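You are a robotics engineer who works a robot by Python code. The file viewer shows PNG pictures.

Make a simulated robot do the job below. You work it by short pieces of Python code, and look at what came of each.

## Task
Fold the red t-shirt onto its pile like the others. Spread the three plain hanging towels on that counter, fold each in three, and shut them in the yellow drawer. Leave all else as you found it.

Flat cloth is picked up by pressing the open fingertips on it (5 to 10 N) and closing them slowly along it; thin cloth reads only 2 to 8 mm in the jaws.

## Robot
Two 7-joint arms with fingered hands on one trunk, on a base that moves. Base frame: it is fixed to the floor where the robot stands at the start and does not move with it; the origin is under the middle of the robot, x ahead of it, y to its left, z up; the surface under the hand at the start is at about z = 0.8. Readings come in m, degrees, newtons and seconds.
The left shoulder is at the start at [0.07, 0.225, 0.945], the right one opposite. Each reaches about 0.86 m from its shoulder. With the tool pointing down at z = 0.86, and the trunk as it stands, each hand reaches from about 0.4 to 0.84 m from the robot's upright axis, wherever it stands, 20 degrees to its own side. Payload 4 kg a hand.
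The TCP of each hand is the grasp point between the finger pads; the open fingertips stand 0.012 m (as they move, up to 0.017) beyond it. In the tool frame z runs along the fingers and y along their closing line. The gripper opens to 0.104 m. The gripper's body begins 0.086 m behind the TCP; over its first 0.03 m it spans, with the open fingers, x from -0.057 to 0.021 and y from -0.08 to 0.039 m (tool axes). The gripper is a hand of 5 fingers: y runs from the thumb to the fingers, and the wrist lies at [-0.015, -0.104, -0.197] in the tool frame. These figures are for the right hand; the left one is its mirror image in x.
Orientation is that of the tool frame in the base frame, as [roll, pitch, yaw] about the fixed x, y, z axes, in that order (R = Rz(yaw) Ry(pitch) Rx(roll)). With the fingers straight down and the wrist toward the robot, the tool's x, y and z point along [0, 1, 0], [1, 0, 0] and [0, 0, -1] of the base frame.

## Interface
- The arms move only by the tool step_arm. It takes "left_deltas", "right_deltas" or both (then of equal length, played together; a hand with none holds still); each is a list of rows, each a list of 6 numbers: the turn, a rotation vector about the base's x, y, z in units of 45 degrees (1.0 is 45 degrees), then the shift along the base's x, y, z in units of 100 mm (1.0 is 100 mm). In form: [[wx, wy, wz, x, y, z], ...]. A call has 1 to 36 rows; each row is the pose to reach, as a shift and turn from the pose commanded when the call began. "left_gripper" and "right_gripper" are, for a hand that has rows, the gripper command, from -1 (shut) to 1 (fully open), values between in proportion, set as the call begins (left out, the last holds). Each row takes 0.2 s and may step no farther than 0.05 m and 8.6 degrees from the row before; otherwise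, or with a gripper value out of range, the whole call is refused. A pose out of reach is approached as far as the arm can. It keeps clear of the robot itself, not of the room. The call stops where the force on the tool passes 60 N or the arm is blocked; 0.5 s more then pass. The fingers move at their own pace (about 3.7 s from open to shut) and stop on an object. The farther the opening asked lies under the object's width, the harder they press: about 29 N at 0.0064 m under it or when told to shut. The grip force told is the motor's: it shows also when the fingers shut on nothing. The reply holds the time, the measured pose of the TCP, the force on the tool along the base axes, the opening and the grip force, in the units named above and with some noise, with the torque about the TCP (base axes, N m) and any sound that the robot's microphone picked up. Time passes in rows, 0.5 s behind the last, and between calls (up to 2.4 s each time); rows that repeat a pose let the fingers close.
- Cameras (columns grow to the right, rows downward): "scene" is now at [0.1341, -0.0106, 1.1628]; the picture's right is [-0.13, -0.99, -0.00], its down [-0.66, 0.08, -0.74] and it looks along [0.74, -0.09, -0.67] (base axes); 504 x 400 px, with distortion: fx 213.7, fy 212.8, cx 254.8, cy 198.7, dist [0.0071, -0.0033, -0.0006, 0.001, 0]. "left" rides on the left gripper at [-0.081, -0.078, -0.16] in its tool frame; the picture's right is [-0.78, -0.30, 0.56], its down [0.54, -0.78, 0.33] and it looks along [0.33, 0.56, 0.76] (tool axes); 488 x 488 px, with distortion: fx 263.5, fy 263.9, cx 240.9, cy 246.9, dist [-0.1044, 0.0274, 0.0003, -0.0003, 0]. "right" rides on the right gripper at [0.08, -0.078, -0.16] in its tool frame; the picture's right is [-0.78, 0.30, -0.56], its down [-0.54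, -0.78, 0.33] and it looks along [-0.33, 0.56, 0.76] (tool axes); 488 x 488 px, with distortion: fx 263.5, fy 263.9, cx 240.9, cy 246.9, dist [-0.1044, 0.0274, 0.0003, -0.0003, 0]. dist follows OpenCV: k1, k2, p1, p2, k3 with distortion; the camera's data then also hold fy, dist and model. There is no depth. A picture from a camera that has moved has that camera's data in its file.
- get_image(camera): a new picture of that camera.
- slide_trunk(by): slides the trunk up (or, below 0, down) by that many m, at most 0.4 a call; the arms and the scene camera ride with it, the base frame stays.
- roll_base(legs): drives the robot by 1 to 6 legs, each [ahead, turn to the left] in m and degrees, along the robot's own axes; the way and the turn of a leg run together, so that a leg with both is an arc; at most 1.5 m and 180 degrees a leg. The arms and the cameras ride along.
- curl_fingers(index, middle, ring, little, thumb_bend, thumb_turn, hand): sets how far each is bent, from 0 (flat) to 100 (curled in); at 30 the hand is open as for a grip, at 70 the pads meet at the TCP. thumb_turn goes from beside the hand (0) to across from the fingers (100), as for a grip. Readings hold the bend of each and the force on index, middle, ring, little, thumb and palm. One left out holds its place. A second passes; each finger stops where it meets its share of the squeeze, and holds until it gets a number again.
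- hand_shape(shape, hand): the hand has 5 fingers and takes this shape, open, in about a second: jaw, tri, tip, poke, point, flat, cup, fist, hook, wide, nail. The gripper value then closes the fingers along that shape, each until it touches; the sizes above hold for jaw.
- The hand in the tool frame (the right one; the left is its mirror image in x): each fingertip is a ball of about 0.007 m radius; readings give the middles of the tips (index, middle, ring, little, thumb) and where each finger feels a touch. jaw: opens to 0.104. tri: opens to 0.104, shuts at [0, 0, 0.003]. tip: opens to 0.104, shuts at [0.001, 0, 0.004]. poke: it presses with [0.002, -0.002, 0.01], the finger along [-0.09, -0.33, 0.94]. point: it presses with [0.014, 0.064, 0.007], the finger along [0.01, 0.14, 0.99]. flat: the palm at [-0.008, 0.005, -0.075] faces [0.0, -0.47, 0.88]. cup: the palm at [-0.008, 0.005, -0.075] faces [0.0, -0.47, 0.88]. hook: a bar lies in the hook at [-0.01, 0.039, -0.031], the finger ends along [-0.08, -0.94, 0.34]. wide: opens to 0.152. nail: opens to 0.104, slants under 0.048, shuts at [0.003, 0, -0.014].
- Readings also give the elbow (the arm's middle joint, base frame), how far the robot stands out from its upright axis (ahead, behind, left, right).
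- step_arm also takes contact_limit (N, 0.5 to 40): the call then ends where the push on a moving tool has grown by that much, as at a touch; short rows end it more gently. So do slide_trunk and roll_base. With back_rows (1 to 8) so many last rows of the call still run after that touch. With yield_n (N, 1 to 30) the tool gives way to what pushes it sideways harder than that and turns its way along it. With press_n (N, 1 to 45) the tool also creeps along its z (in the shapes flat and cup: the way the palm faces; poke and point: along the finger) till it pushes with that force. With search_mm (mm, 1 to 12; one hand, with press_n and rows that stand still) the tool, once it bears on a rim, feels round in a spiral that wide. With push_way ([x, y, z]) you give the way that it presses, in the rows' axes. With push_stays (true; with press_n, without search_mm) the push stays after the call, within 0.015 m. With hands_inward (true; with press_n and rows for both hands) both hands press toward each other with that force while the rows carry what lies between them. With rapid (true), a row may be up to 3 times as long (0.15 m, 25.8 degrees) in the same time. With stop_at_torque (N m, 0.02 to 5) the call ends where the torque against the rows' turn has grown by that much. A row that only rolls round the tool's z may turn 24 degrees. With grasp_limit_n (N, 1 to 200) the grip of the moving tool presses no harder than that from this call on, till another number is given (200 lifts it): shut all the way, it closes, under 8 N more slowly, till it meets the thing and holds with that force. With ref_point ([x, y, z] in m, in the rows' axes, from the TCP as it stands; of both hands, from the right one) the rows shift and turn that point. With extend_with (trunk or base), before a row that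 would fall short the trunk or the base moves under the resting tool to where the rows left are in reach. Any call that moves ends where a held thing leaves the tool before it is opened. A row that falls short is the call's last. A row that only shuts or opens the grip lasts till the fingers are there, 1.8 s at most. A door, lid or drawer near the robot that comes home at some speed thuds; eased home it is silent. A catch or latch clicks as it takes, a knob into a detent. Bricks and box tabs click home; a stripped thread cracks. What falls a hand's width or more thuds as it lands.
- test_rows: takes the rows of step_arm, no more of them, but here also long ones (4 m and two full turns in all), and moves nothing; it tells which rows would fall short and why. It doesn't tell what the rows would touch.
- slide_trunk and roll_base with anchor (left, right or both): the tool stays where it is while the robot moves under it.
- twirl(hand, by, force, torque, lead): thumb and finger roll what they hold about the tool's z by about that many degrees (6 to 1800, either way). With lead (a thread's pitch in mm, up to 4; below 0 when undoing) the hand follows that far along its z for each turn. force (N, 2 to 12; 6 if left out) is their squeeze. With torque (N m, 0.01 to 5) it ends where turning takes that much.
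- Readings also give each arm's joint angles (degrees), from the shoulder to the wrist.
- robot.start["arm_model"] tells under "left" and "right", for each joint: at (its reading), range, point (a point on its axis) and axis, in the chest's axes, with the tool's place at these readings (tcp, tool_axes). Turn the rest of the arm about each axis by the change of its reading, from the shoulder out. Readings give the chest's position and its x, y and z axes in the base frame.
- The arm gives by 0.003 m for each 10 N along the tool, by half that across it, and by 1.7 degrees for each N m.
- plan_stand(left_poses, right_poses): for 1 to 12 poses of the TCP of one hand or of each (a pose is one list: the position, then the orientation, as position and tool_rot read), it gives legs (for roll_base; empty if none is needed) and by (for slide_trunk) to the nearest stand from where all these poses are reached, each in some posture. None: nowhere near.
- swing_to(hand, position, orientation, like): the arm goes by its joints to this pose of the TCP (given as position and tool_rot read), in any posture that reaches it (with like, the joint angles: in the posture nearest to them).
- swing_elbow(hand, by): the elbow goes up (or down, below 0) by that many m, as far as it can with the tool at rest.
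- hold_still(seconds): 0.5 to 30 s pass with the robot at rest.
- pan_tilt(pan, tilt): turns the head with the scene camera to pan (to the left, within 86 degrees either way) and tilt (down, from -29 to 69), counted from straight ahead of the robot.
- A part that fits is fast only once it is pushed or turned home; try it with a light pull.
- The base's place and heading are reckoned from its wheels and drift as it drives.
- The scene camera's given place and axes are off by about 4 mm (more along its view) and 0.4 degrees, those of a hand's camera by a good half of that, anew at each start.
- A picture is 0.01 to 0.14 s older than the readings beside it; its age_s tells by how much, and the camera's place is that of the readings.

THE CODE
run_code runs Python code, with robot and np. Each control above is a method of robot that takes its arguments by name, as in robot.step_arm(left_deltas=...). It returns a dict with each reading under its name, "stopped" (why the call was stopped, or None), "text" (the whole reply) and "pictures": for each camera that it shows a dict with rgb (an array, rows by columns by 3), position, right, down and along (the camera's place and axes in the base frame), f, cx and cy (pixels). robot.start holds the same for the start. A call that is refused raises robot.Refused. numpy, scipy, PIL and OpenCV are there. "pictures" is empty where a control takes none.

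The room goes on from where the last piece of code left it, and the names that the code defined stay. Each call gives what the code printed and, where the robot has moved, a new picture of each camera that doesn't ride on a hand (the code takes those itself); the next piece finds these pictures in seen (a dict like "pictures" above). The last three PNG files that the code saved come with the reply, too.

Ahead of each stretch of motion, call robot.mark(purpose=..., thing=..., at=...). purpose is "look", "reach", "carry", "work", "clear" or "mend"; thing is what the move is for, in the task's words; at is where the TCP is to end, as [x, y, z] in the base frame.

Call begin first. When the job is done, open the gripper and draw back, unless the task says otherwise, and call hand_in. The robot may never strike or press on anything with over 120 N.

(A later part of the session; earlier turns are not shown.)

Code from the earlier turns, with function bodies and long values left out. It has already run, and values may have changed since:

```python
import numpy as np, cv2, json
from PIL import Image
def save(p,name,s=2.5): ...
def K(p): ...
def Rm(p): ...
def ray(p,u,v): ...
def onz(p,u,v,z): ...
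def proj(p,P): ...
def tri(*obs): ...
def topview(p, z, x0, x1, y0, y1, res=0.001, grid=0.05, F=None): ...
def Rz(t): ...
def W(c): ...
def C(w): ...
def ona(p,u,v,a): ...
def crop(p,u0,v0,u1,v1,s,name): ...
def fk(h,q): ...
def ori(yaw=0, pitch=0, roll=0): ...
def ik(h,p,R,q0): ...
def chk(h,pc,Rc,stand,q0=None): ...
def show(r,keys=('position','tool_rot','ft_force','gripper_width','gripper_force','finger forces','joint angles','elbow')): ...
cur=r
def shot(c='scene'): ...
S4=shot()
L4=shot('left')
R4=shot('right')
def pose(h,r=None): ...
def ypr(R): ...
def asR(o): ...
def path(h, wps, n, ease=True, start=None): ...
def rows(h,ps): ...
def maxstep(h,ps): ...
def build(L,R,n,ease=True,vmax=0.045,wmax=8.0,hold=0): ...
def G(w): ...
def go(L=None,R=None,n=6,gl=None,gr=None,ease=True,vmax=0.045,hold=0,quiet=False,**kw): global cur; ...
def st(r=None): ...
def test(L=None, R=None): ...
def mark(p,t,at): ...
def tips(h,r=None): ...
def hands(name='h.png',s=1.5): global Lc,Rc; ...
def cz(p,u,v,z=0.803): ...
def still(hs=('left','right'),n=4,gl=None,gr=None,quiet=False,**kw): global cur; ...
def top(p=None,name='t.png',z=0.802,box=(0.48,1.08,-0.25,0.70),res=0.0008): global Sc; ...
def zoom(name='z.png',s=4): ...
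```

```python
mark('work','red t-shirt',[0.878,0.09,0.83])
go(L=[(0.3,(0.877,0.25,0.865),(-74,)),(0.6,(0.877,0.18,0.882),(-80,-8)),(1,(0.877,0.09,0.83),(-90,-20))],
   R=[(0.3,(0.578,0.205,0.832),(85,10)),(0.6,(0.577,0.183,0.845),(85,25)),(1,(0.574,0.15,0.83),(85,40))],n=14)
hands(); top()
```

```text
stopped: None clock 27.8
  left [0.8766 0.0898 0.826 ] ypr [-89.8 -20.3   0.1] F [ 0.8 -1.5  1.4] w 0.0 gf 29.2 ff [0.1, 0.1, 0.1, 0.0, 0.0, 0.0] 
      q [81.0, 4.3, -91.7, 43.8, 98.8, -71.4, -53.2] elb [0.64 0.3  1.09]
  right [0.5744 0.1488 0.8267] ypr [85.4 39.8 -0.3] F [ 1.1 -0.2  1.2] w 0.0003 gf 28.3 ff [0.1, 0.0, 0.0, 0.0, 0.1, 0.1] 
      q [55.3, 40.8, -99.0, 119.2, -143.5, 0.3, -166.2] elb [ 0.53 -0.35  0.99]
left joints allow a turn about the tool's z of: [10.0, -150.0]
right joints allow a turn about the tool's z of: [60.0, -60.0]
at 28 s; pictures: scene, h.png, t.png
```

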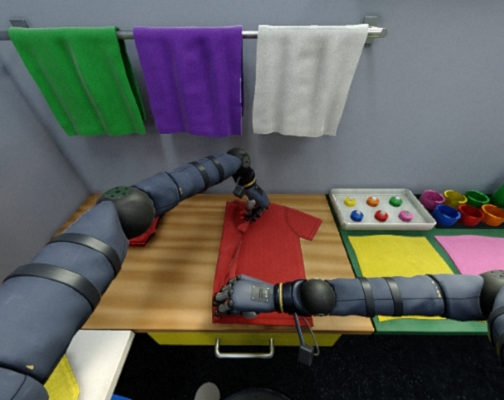

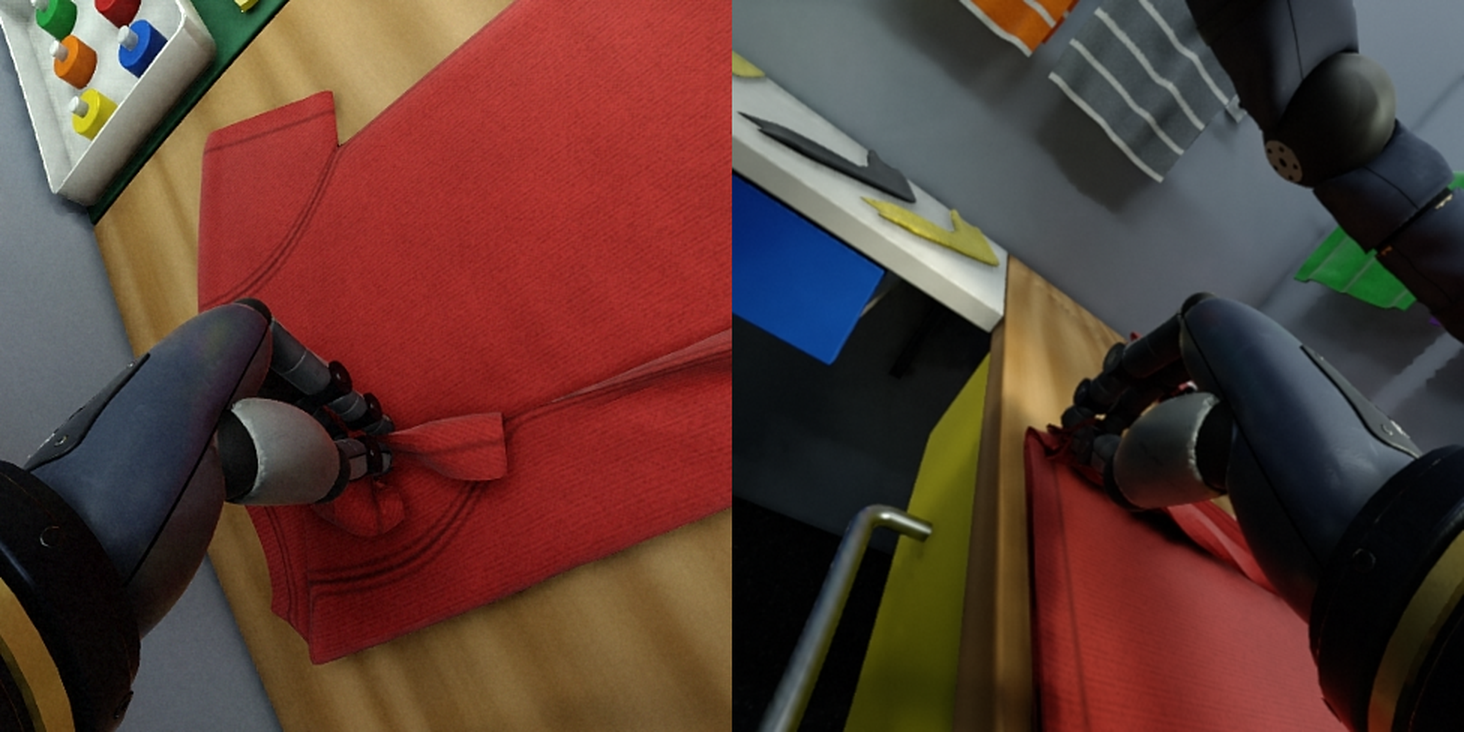

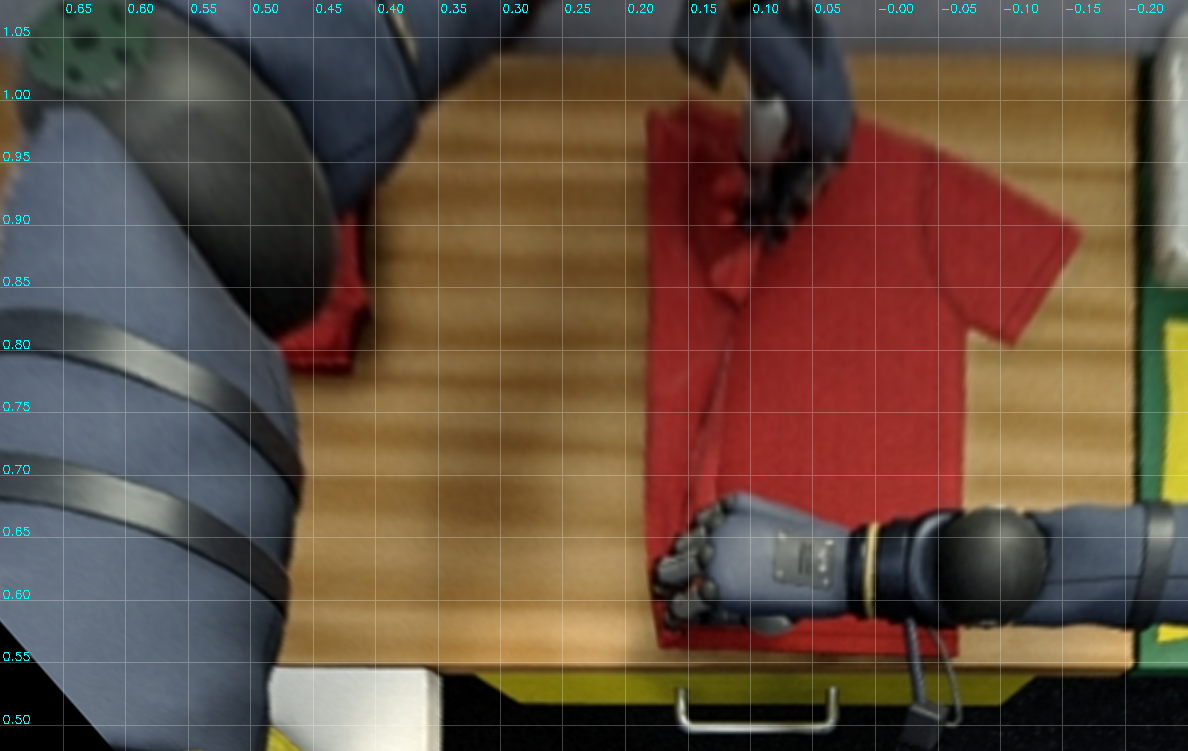

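```python
mark('clear','red t-shirt',[0.87,0.05,0.88])
go(L=[(0.5,(0.877,0.088,0.831),None),(1,(0.877,0.075,0.835),None)],R=[(0.5,(0.574,0.147,0.833),None),(1,(0.574,0.13,0.838),None)],n=7,gl=0.035,gr=0.035,ease=False)
hands(); zoom()
```

```text
stopped: None clock 29.8
  left [0.8779 0.0759 0.8353] ypr [-89.8 -20.2   0.1] F [ 1.4 -1.9  2.3] w 0.037 gf 0.1 ff [0.0, 0.0, 0.1, 0.0, 0.0, 0.1] 
      q [81.6, 2.0, -91.0, 41.6, 98.7, -72.3, -52.9] elb [0.64 0.29 1.1 ]
  right [0.5736 0.1307 0.8382] ypr [85.3 39.8 -0.3] F [ 0.9  1.6 -0.1] w 0.034 gf 0.1 ff [0.1, 0.0, 0.0, 0.0, 0.1, 0.1] 
      q [58.7, 44.3, -101.3, 121.9, -142.8, -1.2, -165.3] elb [ 0.53 -0.37  1.01]
left joints allow a turn about the tool's z of: [10.0, -140.0]
right joints allow a turn about the tool's z of: [60.0, -60.0]
at 30 s; pictures: scene, h.png, z.png
```

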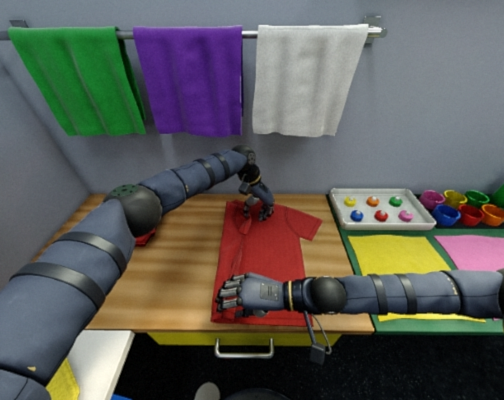

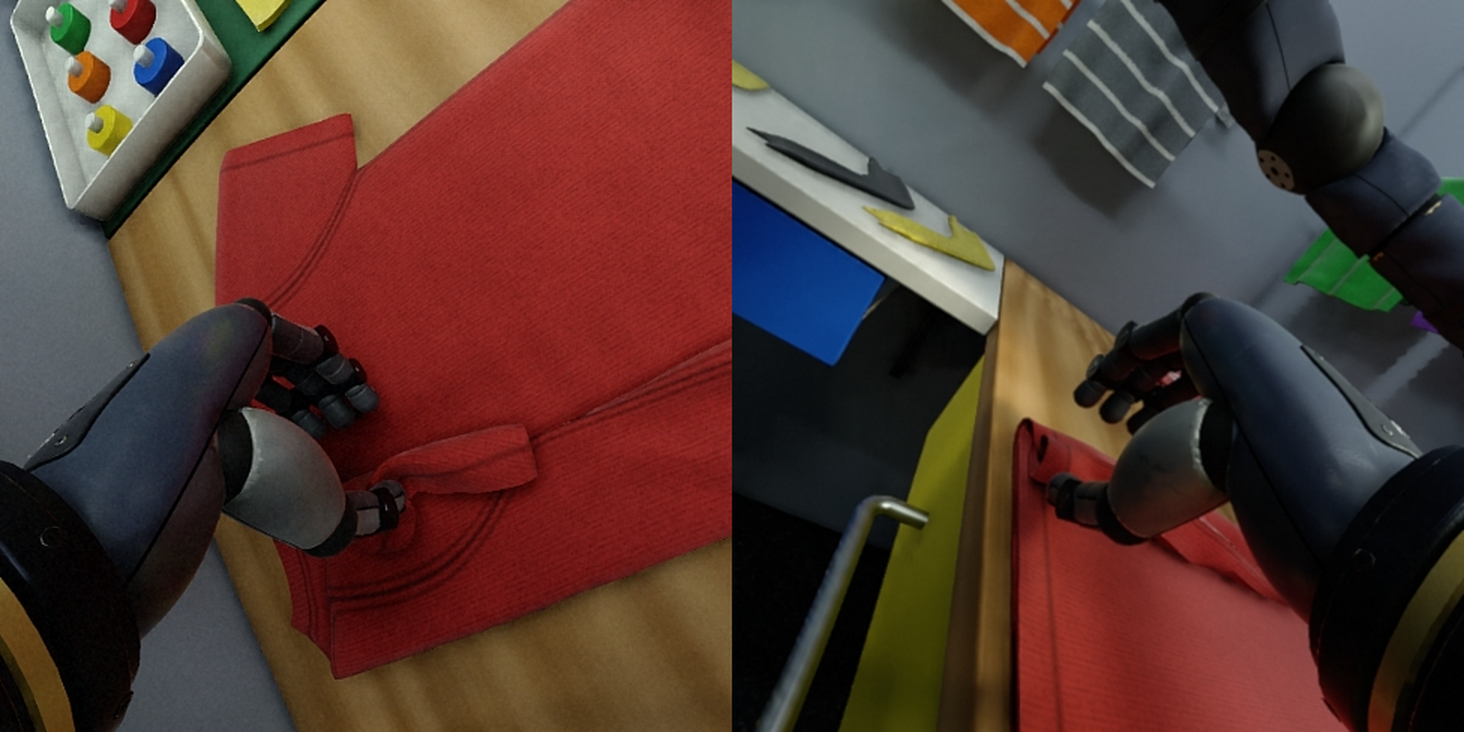

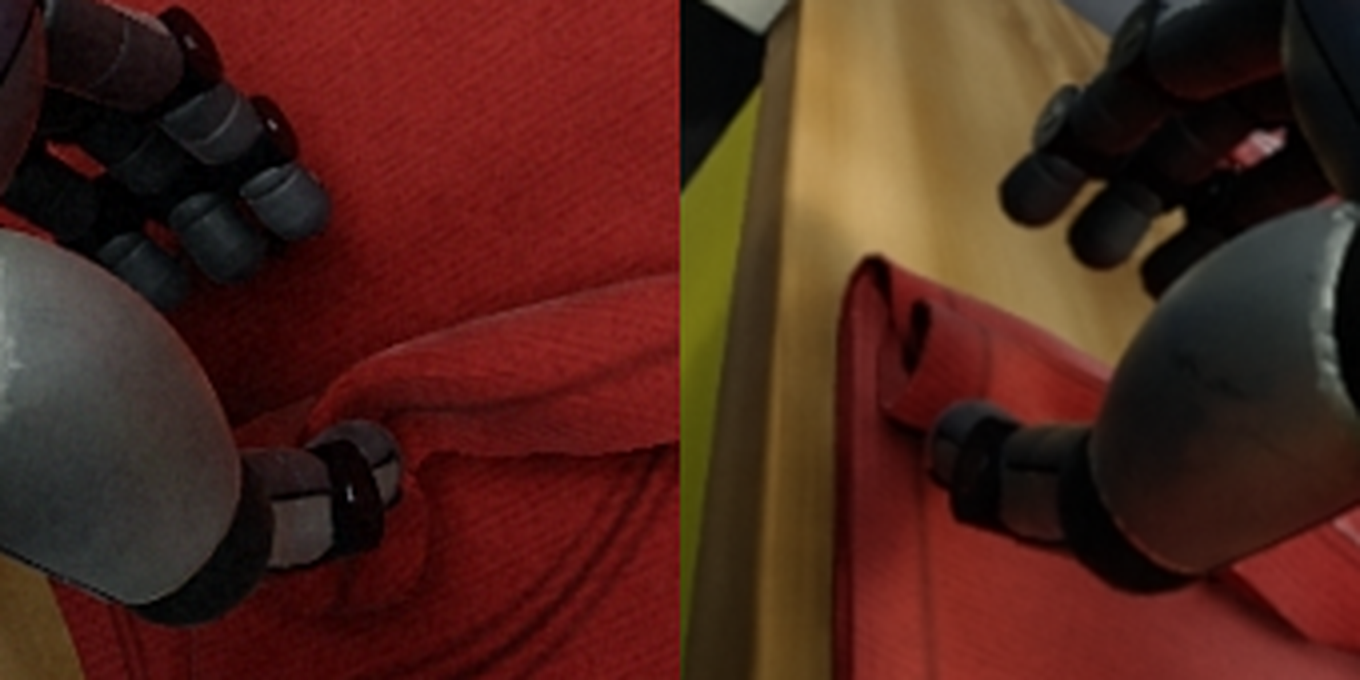

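```python
go(L=[(0.4,(0.87,0.08,0.87),(-85,-15)),(1,(0.82,0.17,0.90),(-60,0))],R=[(0.4,(0.578,0.12,0.865),(82,30)),(1,(0.62,0.06,0.90),(60,0))],n=8)
hands(); top(); top(Lc,'t2.png',box=(0.5,1.05,-0.2,0.3),res=0.0005)
```

```text
stopped: None clock 32.5
  left [0.8191 0.1692 0.9001] ypr [-60.3   0.2   0.1] F [ 1.6 -1.5  2.1] w 0.037 gf 0.1 ff [0.1, 0.1, 0.0, 0.1, 0.0, 0.0] 
      q [83.8, 41.7, -89.3, 93.9, 91.5, -50.1, -10.6] elb [0.57 0.5  1.12]
  right [0.6209 0.0595 0.9   ] ypr [59.8 -0.2  0.1] F [0.2 0.3 0.8] w 0.034 gf 0.1 ff [0.1, 0.0, 0.0, 0.0, 0.0, 0.0] 
      q [77.7, 39.3, -87.6, 132.9, -122.4, 62.3, -141.5] elb [ 0.58 -0.35  1.09]
left joints allow a turn about the tool's z of: [150.0, -180.0]
right joints allow a turn about the tool's z of: [330.0, -20.0]
at 32 s; pictures: scene, h.png, t.png, t2.png
```

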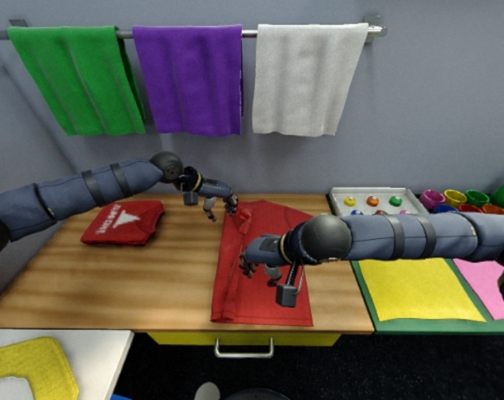

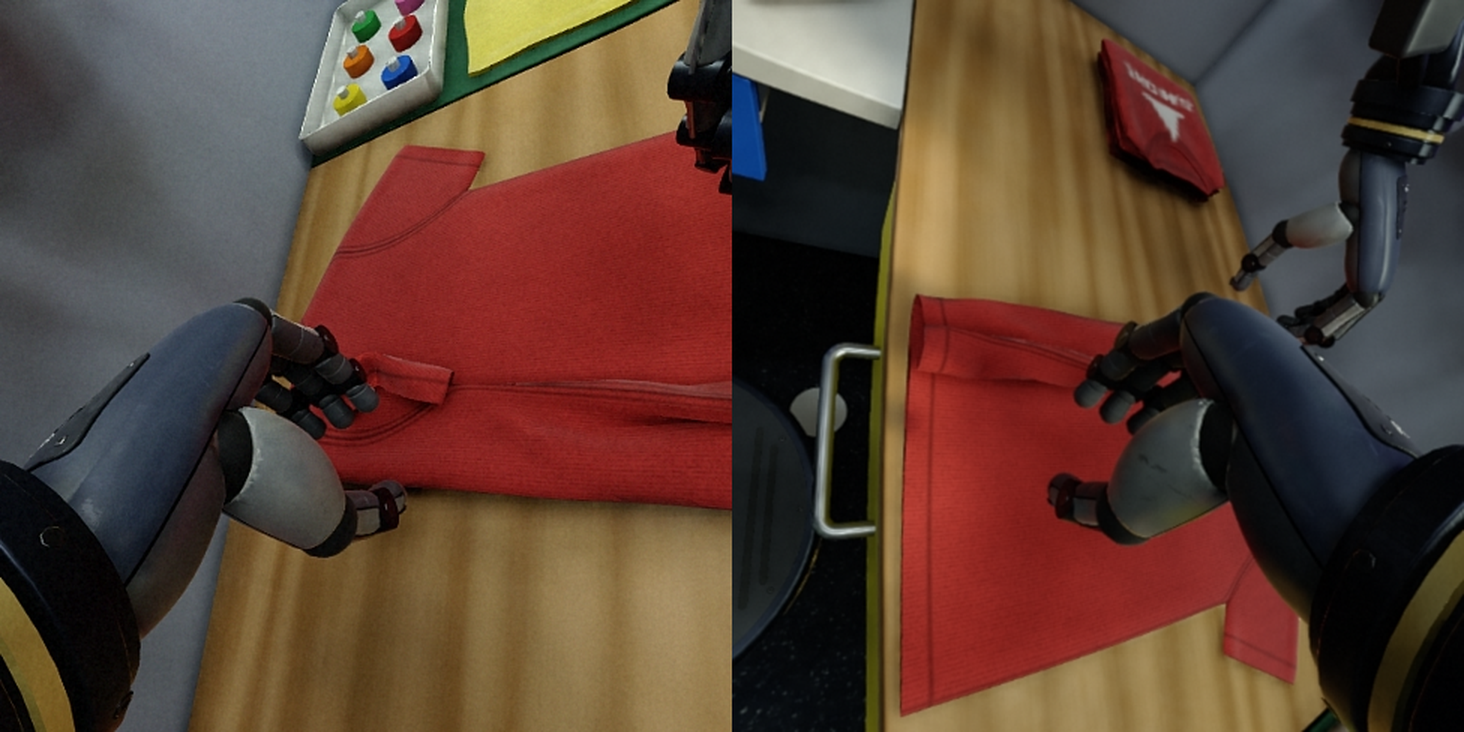

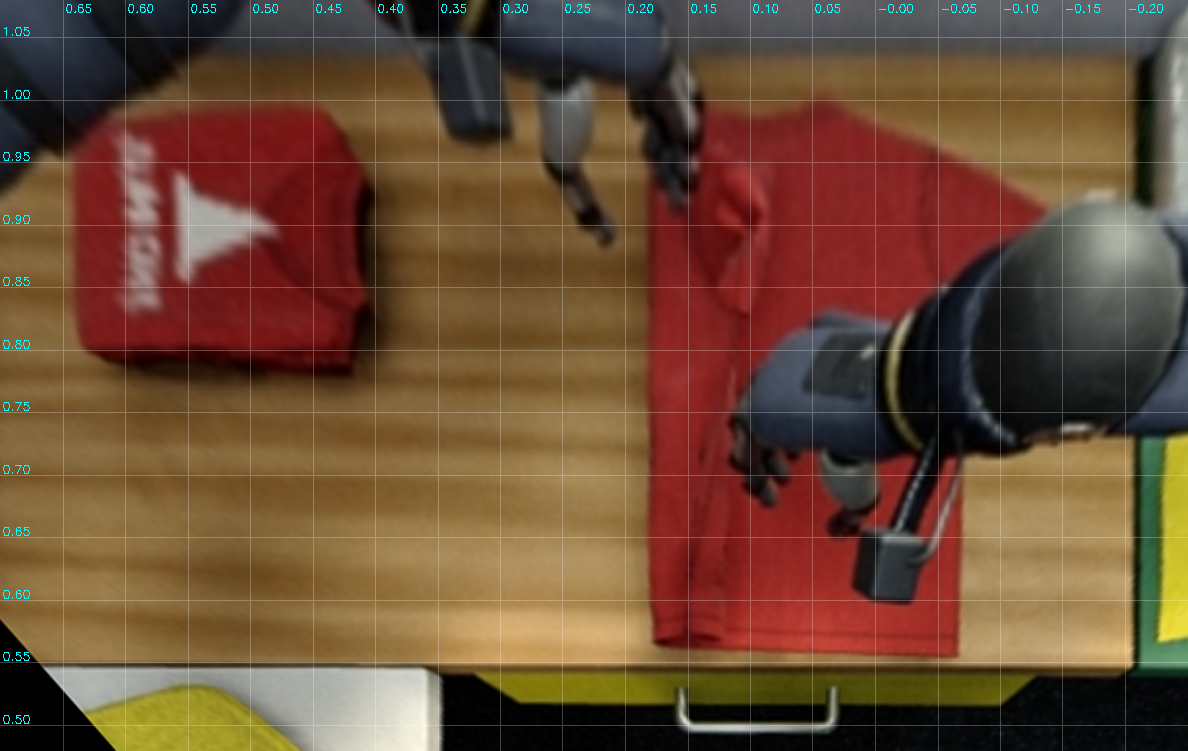

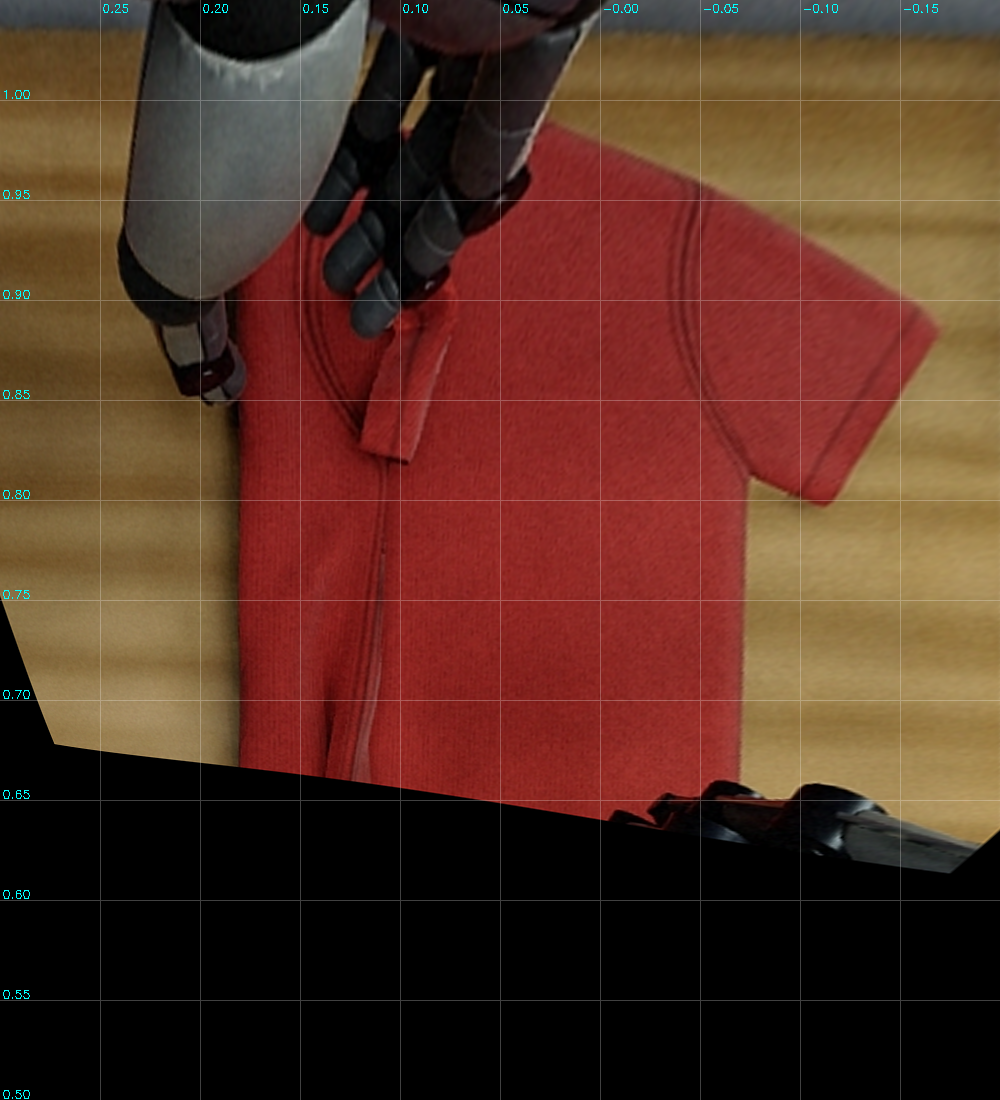

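```python
mark('mend','red t-shirt',[0.885,0.165,0.83])
go(L=[(1,(0.885,0.168,0.835),(-80,0))],R=[(1,(0.582,0.168,0.835),(80,0))],n=7,gl=0.014,gr=0.014)
hands(); zoom(); top(Lc,'t2.png',box=(0.75,1.02,-0.05,0.25),res=0.0003,z=0.808)
print(tips('left'),tips('right'))
```

```text
stopped: None clock 34.3
  left [0.8852 0.1683 0.8348] ypr [-80.1   0.   -0.1] F [ 0.8 -1.4  2.6] w 0.0135 gf 0.1 ff [0.1, 0.0, 0.0, 0.0, 0.0, 0.0] 
      q [75.0, 25.9, -81.9, 58.8, 108.3, -61.2, -57.2] elb [0.61 0.42 1.07]
  right [0.5813 0.1676 0.8343] ypr [80.1  0.1  0. ] F [ 0.9 -0.1 -0.6] w 0.0149 gf 0.0 ff [0.1, 0.1, 0.0, 0.1, 0.1, 0.0] 
      q [72.0, 19.5, -95.1, 119.6, -125.6, 54.7, -153.9] elb [ 0.62 -0.25  1.04]
left joints allow a turn about the tool's z of: [30.0, -180.0]
right joints allow a turn about the tool's z of: [340.0, -10.0]
[[0.8811 0.1537 0.8318]
 [0.8975 0.1568 0.83  ]
 [0.9141 0.159  0.8351]
 [0.9303 0.1589 0.8466]
 [0.8824 0.1831 0.8312]] [[0.5779 0.1826 0.8305]
 [0.5948 0.1795 0.8302]
 [0.6107 0.1776 0.8338]
 [0.6253 0.1773 0.8475]
 [0.5785 0.1526 0.8312]]
at 34 s; pictures: scene, h.png, z.png, t2.png
```

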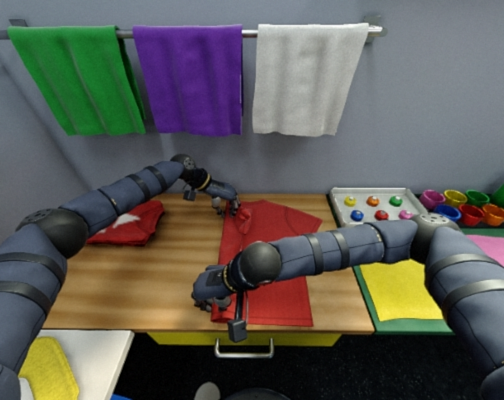

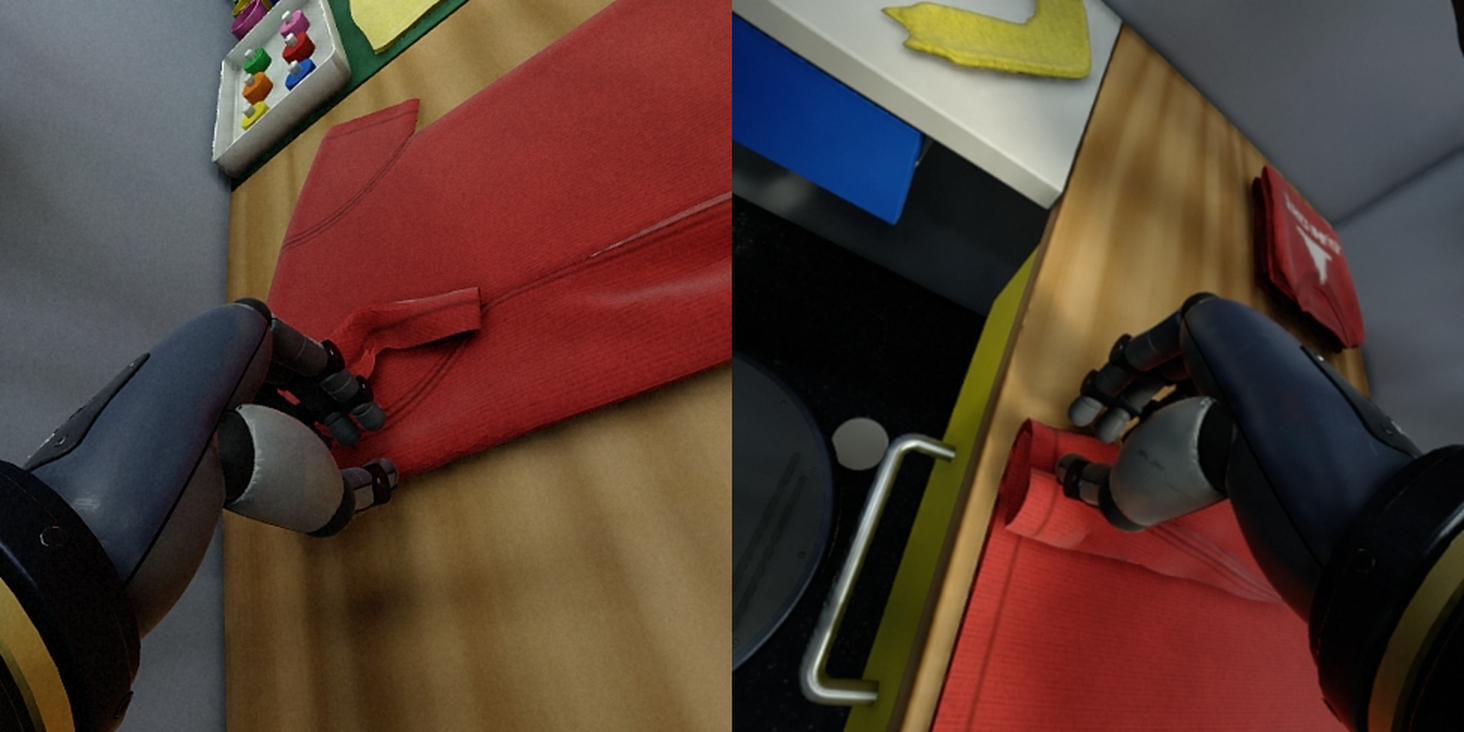

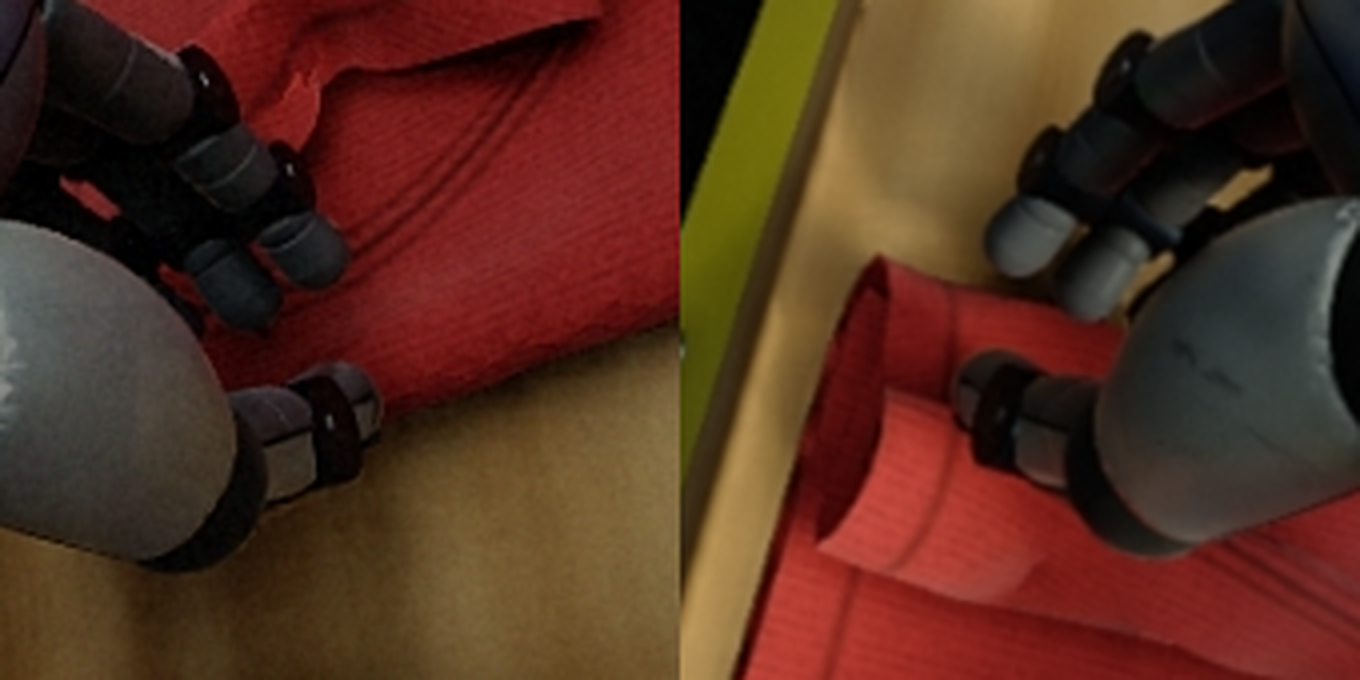

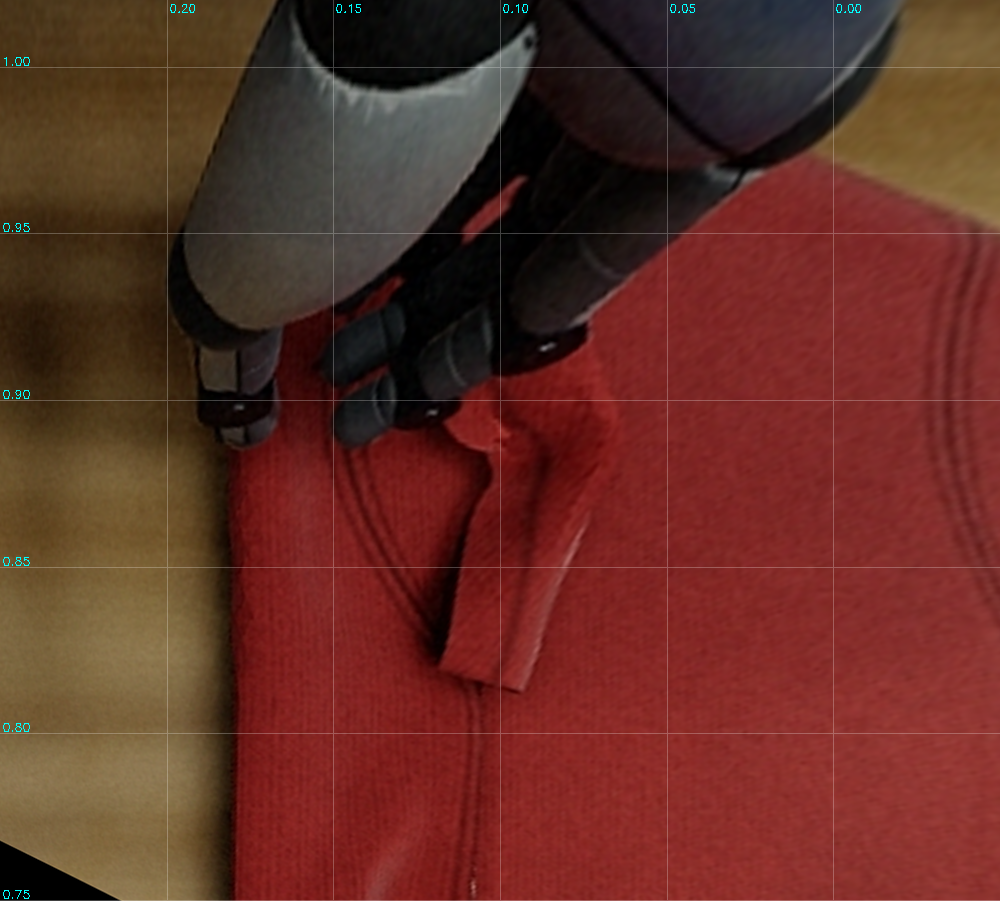

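```python
mark('mend','red t-shirt',[0.88,0.02,0.85])
go(L=[(0.15,(0.883,0.163,0.8195),None),(0.8,(0.878,0.025,0.8185),(-80,0)),(1,(0.86,0.01,0.86),(-70,0))],
   R=[(0.15,(0.580,0.166,0.8205),None),(0.8,(0.578,0.075,0.8195),(80,0)),(1,(0.60,0.04,0.87),(70,0))],n=14,ease=False)
hands(); top()
```

```text
stopped: None clock 37.6
  left [0.8596 0.0101 0.86  ] ypr [-69.9  -0.2   0.1] F [ 0.4 -1.9  1.7] w 0.0139 gf 0.1 ff [0.0, 0.0, 0.0, 0.1, 0.1, 0.0] 
      q [80.8, 12.6, -90.6, 65.7, 95.9, -49.0, -22.0] elb [0.64 0.35 1.09]
  right [0.6007 0.0401 0.8711] ypr [70.2  0.3 -0.1] F [ 2.6  0.  -0.7] w 0.0149 gf 0.1 ff [0.1, 0.0, 0.0, 0.0, 0.0, 0.1] 
      q [77.4, 44.9, -94.1, 134.1, -120.7, 52.4, -154.5] elb [ 0.56 -0.37  1.09]
left joints allow a turn about the tool's z of: [40.0, -130.0]
right joints allow a turn about the tool's z of: [340.0, -10.0]
at 38 s; pictures: scene, h.png, t.png
```

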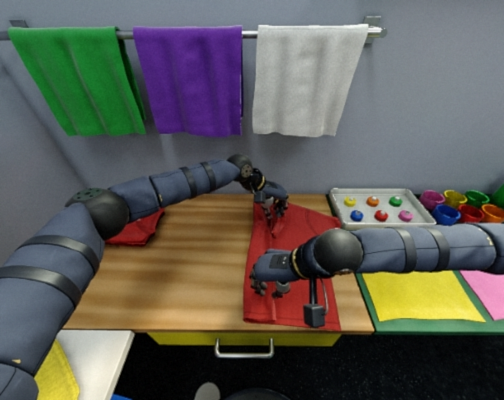

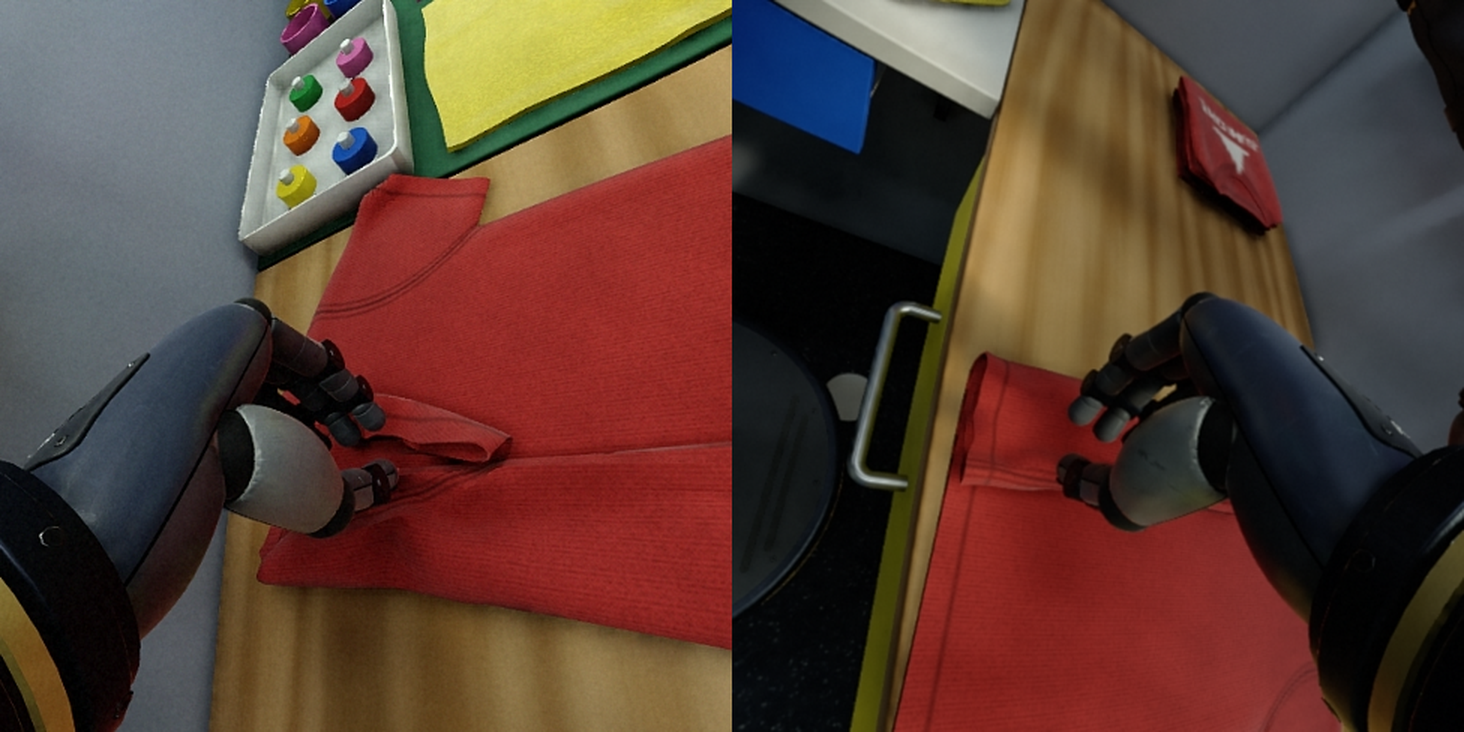

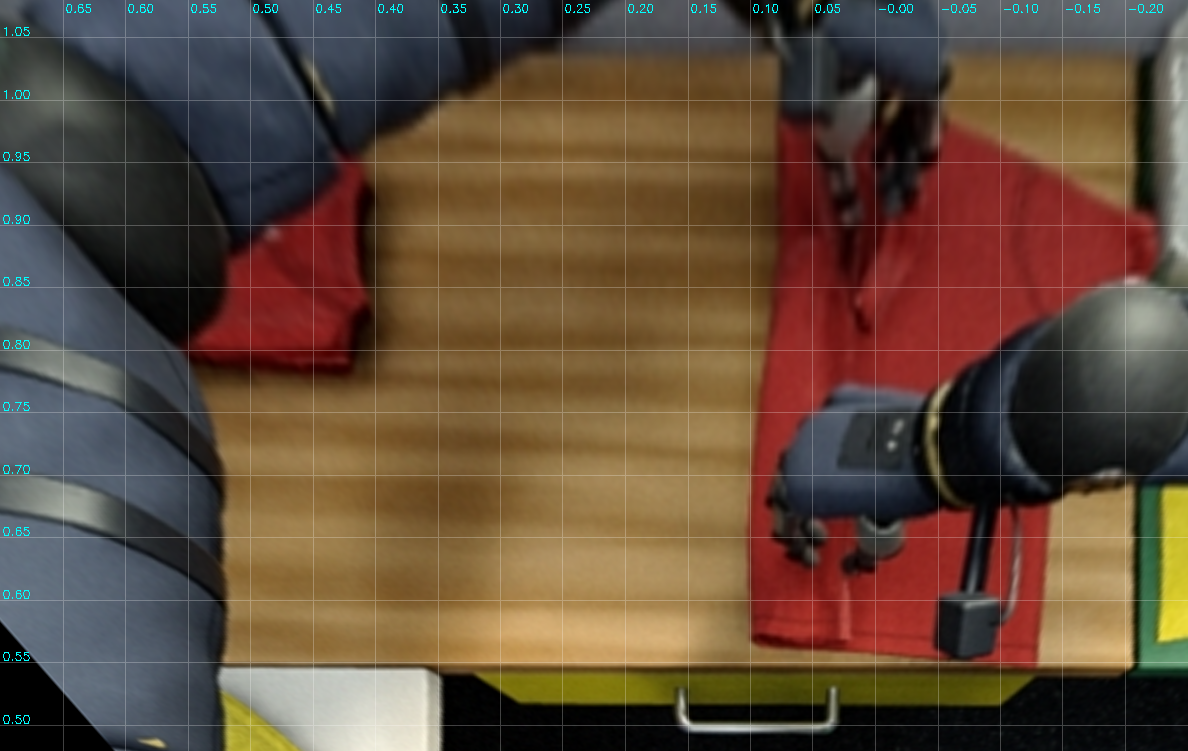

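```python
top(Lc,'t2.png',box=(0.70,1.05,-0.35,0.15),res=0.0004,z=0.803)
for nm,a,b,c in [('tray near-left top',(L4,822/2,112/2),(R4,316/2,482/2),(Lc,390/1.5,0)),]:
    print(nm,C(tri(a,b)[0]),tri(a,b)[1])
X,e=tri((L4,822/2,105/2),(R4,402/2,352/2),(Lc,240/1.5,238/1.5)); print('far-left top',C(X),e)
X,e=tri((R4,316/2,482/2),(Lc,408/1.5,152/1.5),(S4,855/2.5,560/2.5)); print('near-left top',C(X),e)
crop(Lc,200,220,380,380,6,'c1.png')
```

```text
tray near-left top [ 0.8387 -0.1731  0.9396] [0.0618, 0.0618]
far-left top [ 1.019  -0.2237  0.837 ] [0.0018, 0.0017, 0.001]
near-left top [ 0.8392 -0.2153  0.8347] [0.0037, 0.0047, 0.0059]
at 38 s; pictures: t2.png, c1.png
```

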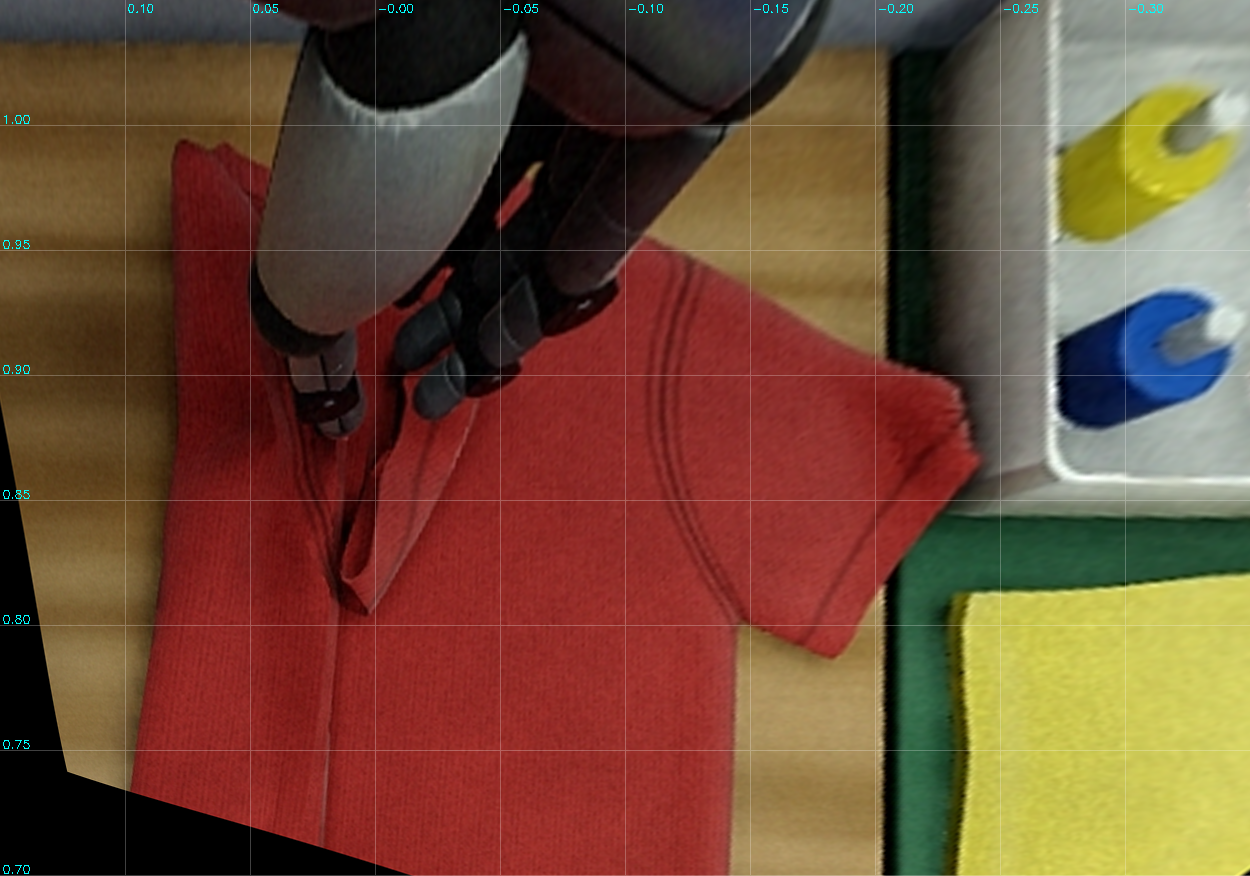

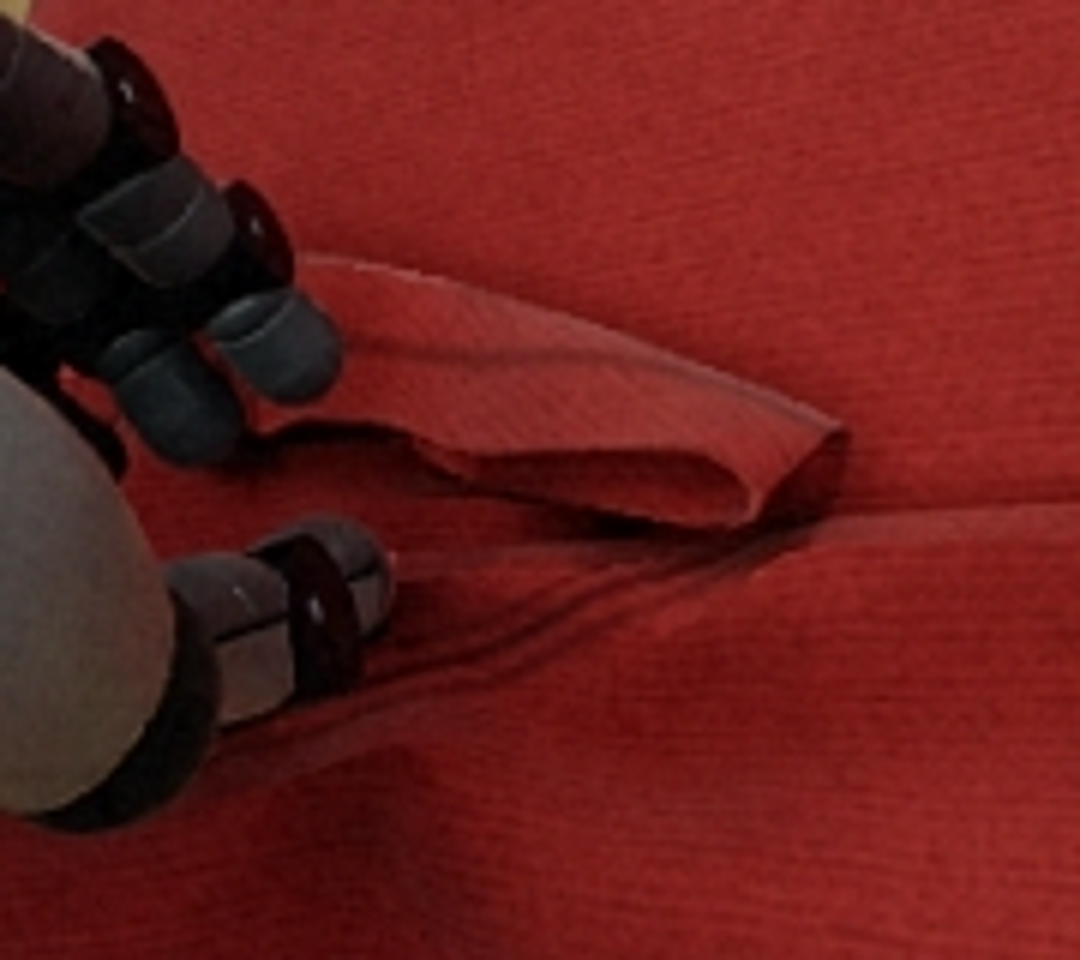

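```python
mark('mend','red t-shirt',[0.90,0.165,0.817])
go(L=[(0.6,(0.895,0.058,0.838),(-75,0)),(1,(0.90,0.062,0.8165),(-75,0))],R=[(0.6,(0.60,0.076,0.84),(75,0)),(1,(0.60,0.080,0.8165),(75,0))],n=6)
go(L=[(1,(0.903,0.162,0.8165),None)],R=[(1,(0.603,0.160,0.8165),None)],n=8)
hands(); top()
```

```text
stopped: None clock 39.5
  left [0.9004 0.0613 0.8169] ypr [-74.7   0.3  -0.3] F [ 1.9 -1.9  1.5] w 0.0139 gf 0.1 ff [0.1, 0.0, 0.0, 0.1, 0.0, 0.1] 
      q [75.3, 10.9, -85.8, 48.3, 105.5, -53.6, -47.9] elb [0.63 0.34 1.06]
  right [0.5999 0.0803 0.8157] ypr [74.8 -0.   0. ] F [0.  0.4 1.1] w 0.0152 gf 0.1 ff [0.1, 0.1, 0.0, 0.1, 0.0, 0.1] 
      q [71.2, 36.0, -97.7, 125.8, -127.2, 49.2, -156.8] elb [ 0.58 -0.33  1.05]
left joints allow a turn about the tool's z of: [20.0, -140.0]
right joints allow a turn about the tool's z of: [80.0, -10.0]
stopped: None clock 41.7
  left [0.9032 0.1621 0.8166] ypr [-74.7   0.3  -0.3] F [-0.3 -3.1  1. ] w 0.0139 gf 0.1 ff [0.0, 0.1, 0.0, 0.0, 0.0, 0.1] 
      q [74.0, 22.8, -83.2, 53.3, 108.4, -57.3, -55.5] elb [0.62 0.41 1.06]
  right [0.6027 0.1603 0.8164] ypr [74.8 -0.1  0.1] F [ 0.1 -0.1 -0.6] w 0.0149 gf 0.1 ff [0.1, 0.1, 0.0, 0.1, 0.0, 0.1] 
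      q [70.2, 20.8, -96.0, 117.0, -129.3, 53.7, -150.9] elb [ 0.61 -0.25  1.04]
left joints allow a turn about the tool's z of: [20.0, -160.0]
right joints allow a turn about the tool's z of: [340.0, -10.0]
at 42 s; pictures: scene, h.png, t.png
```

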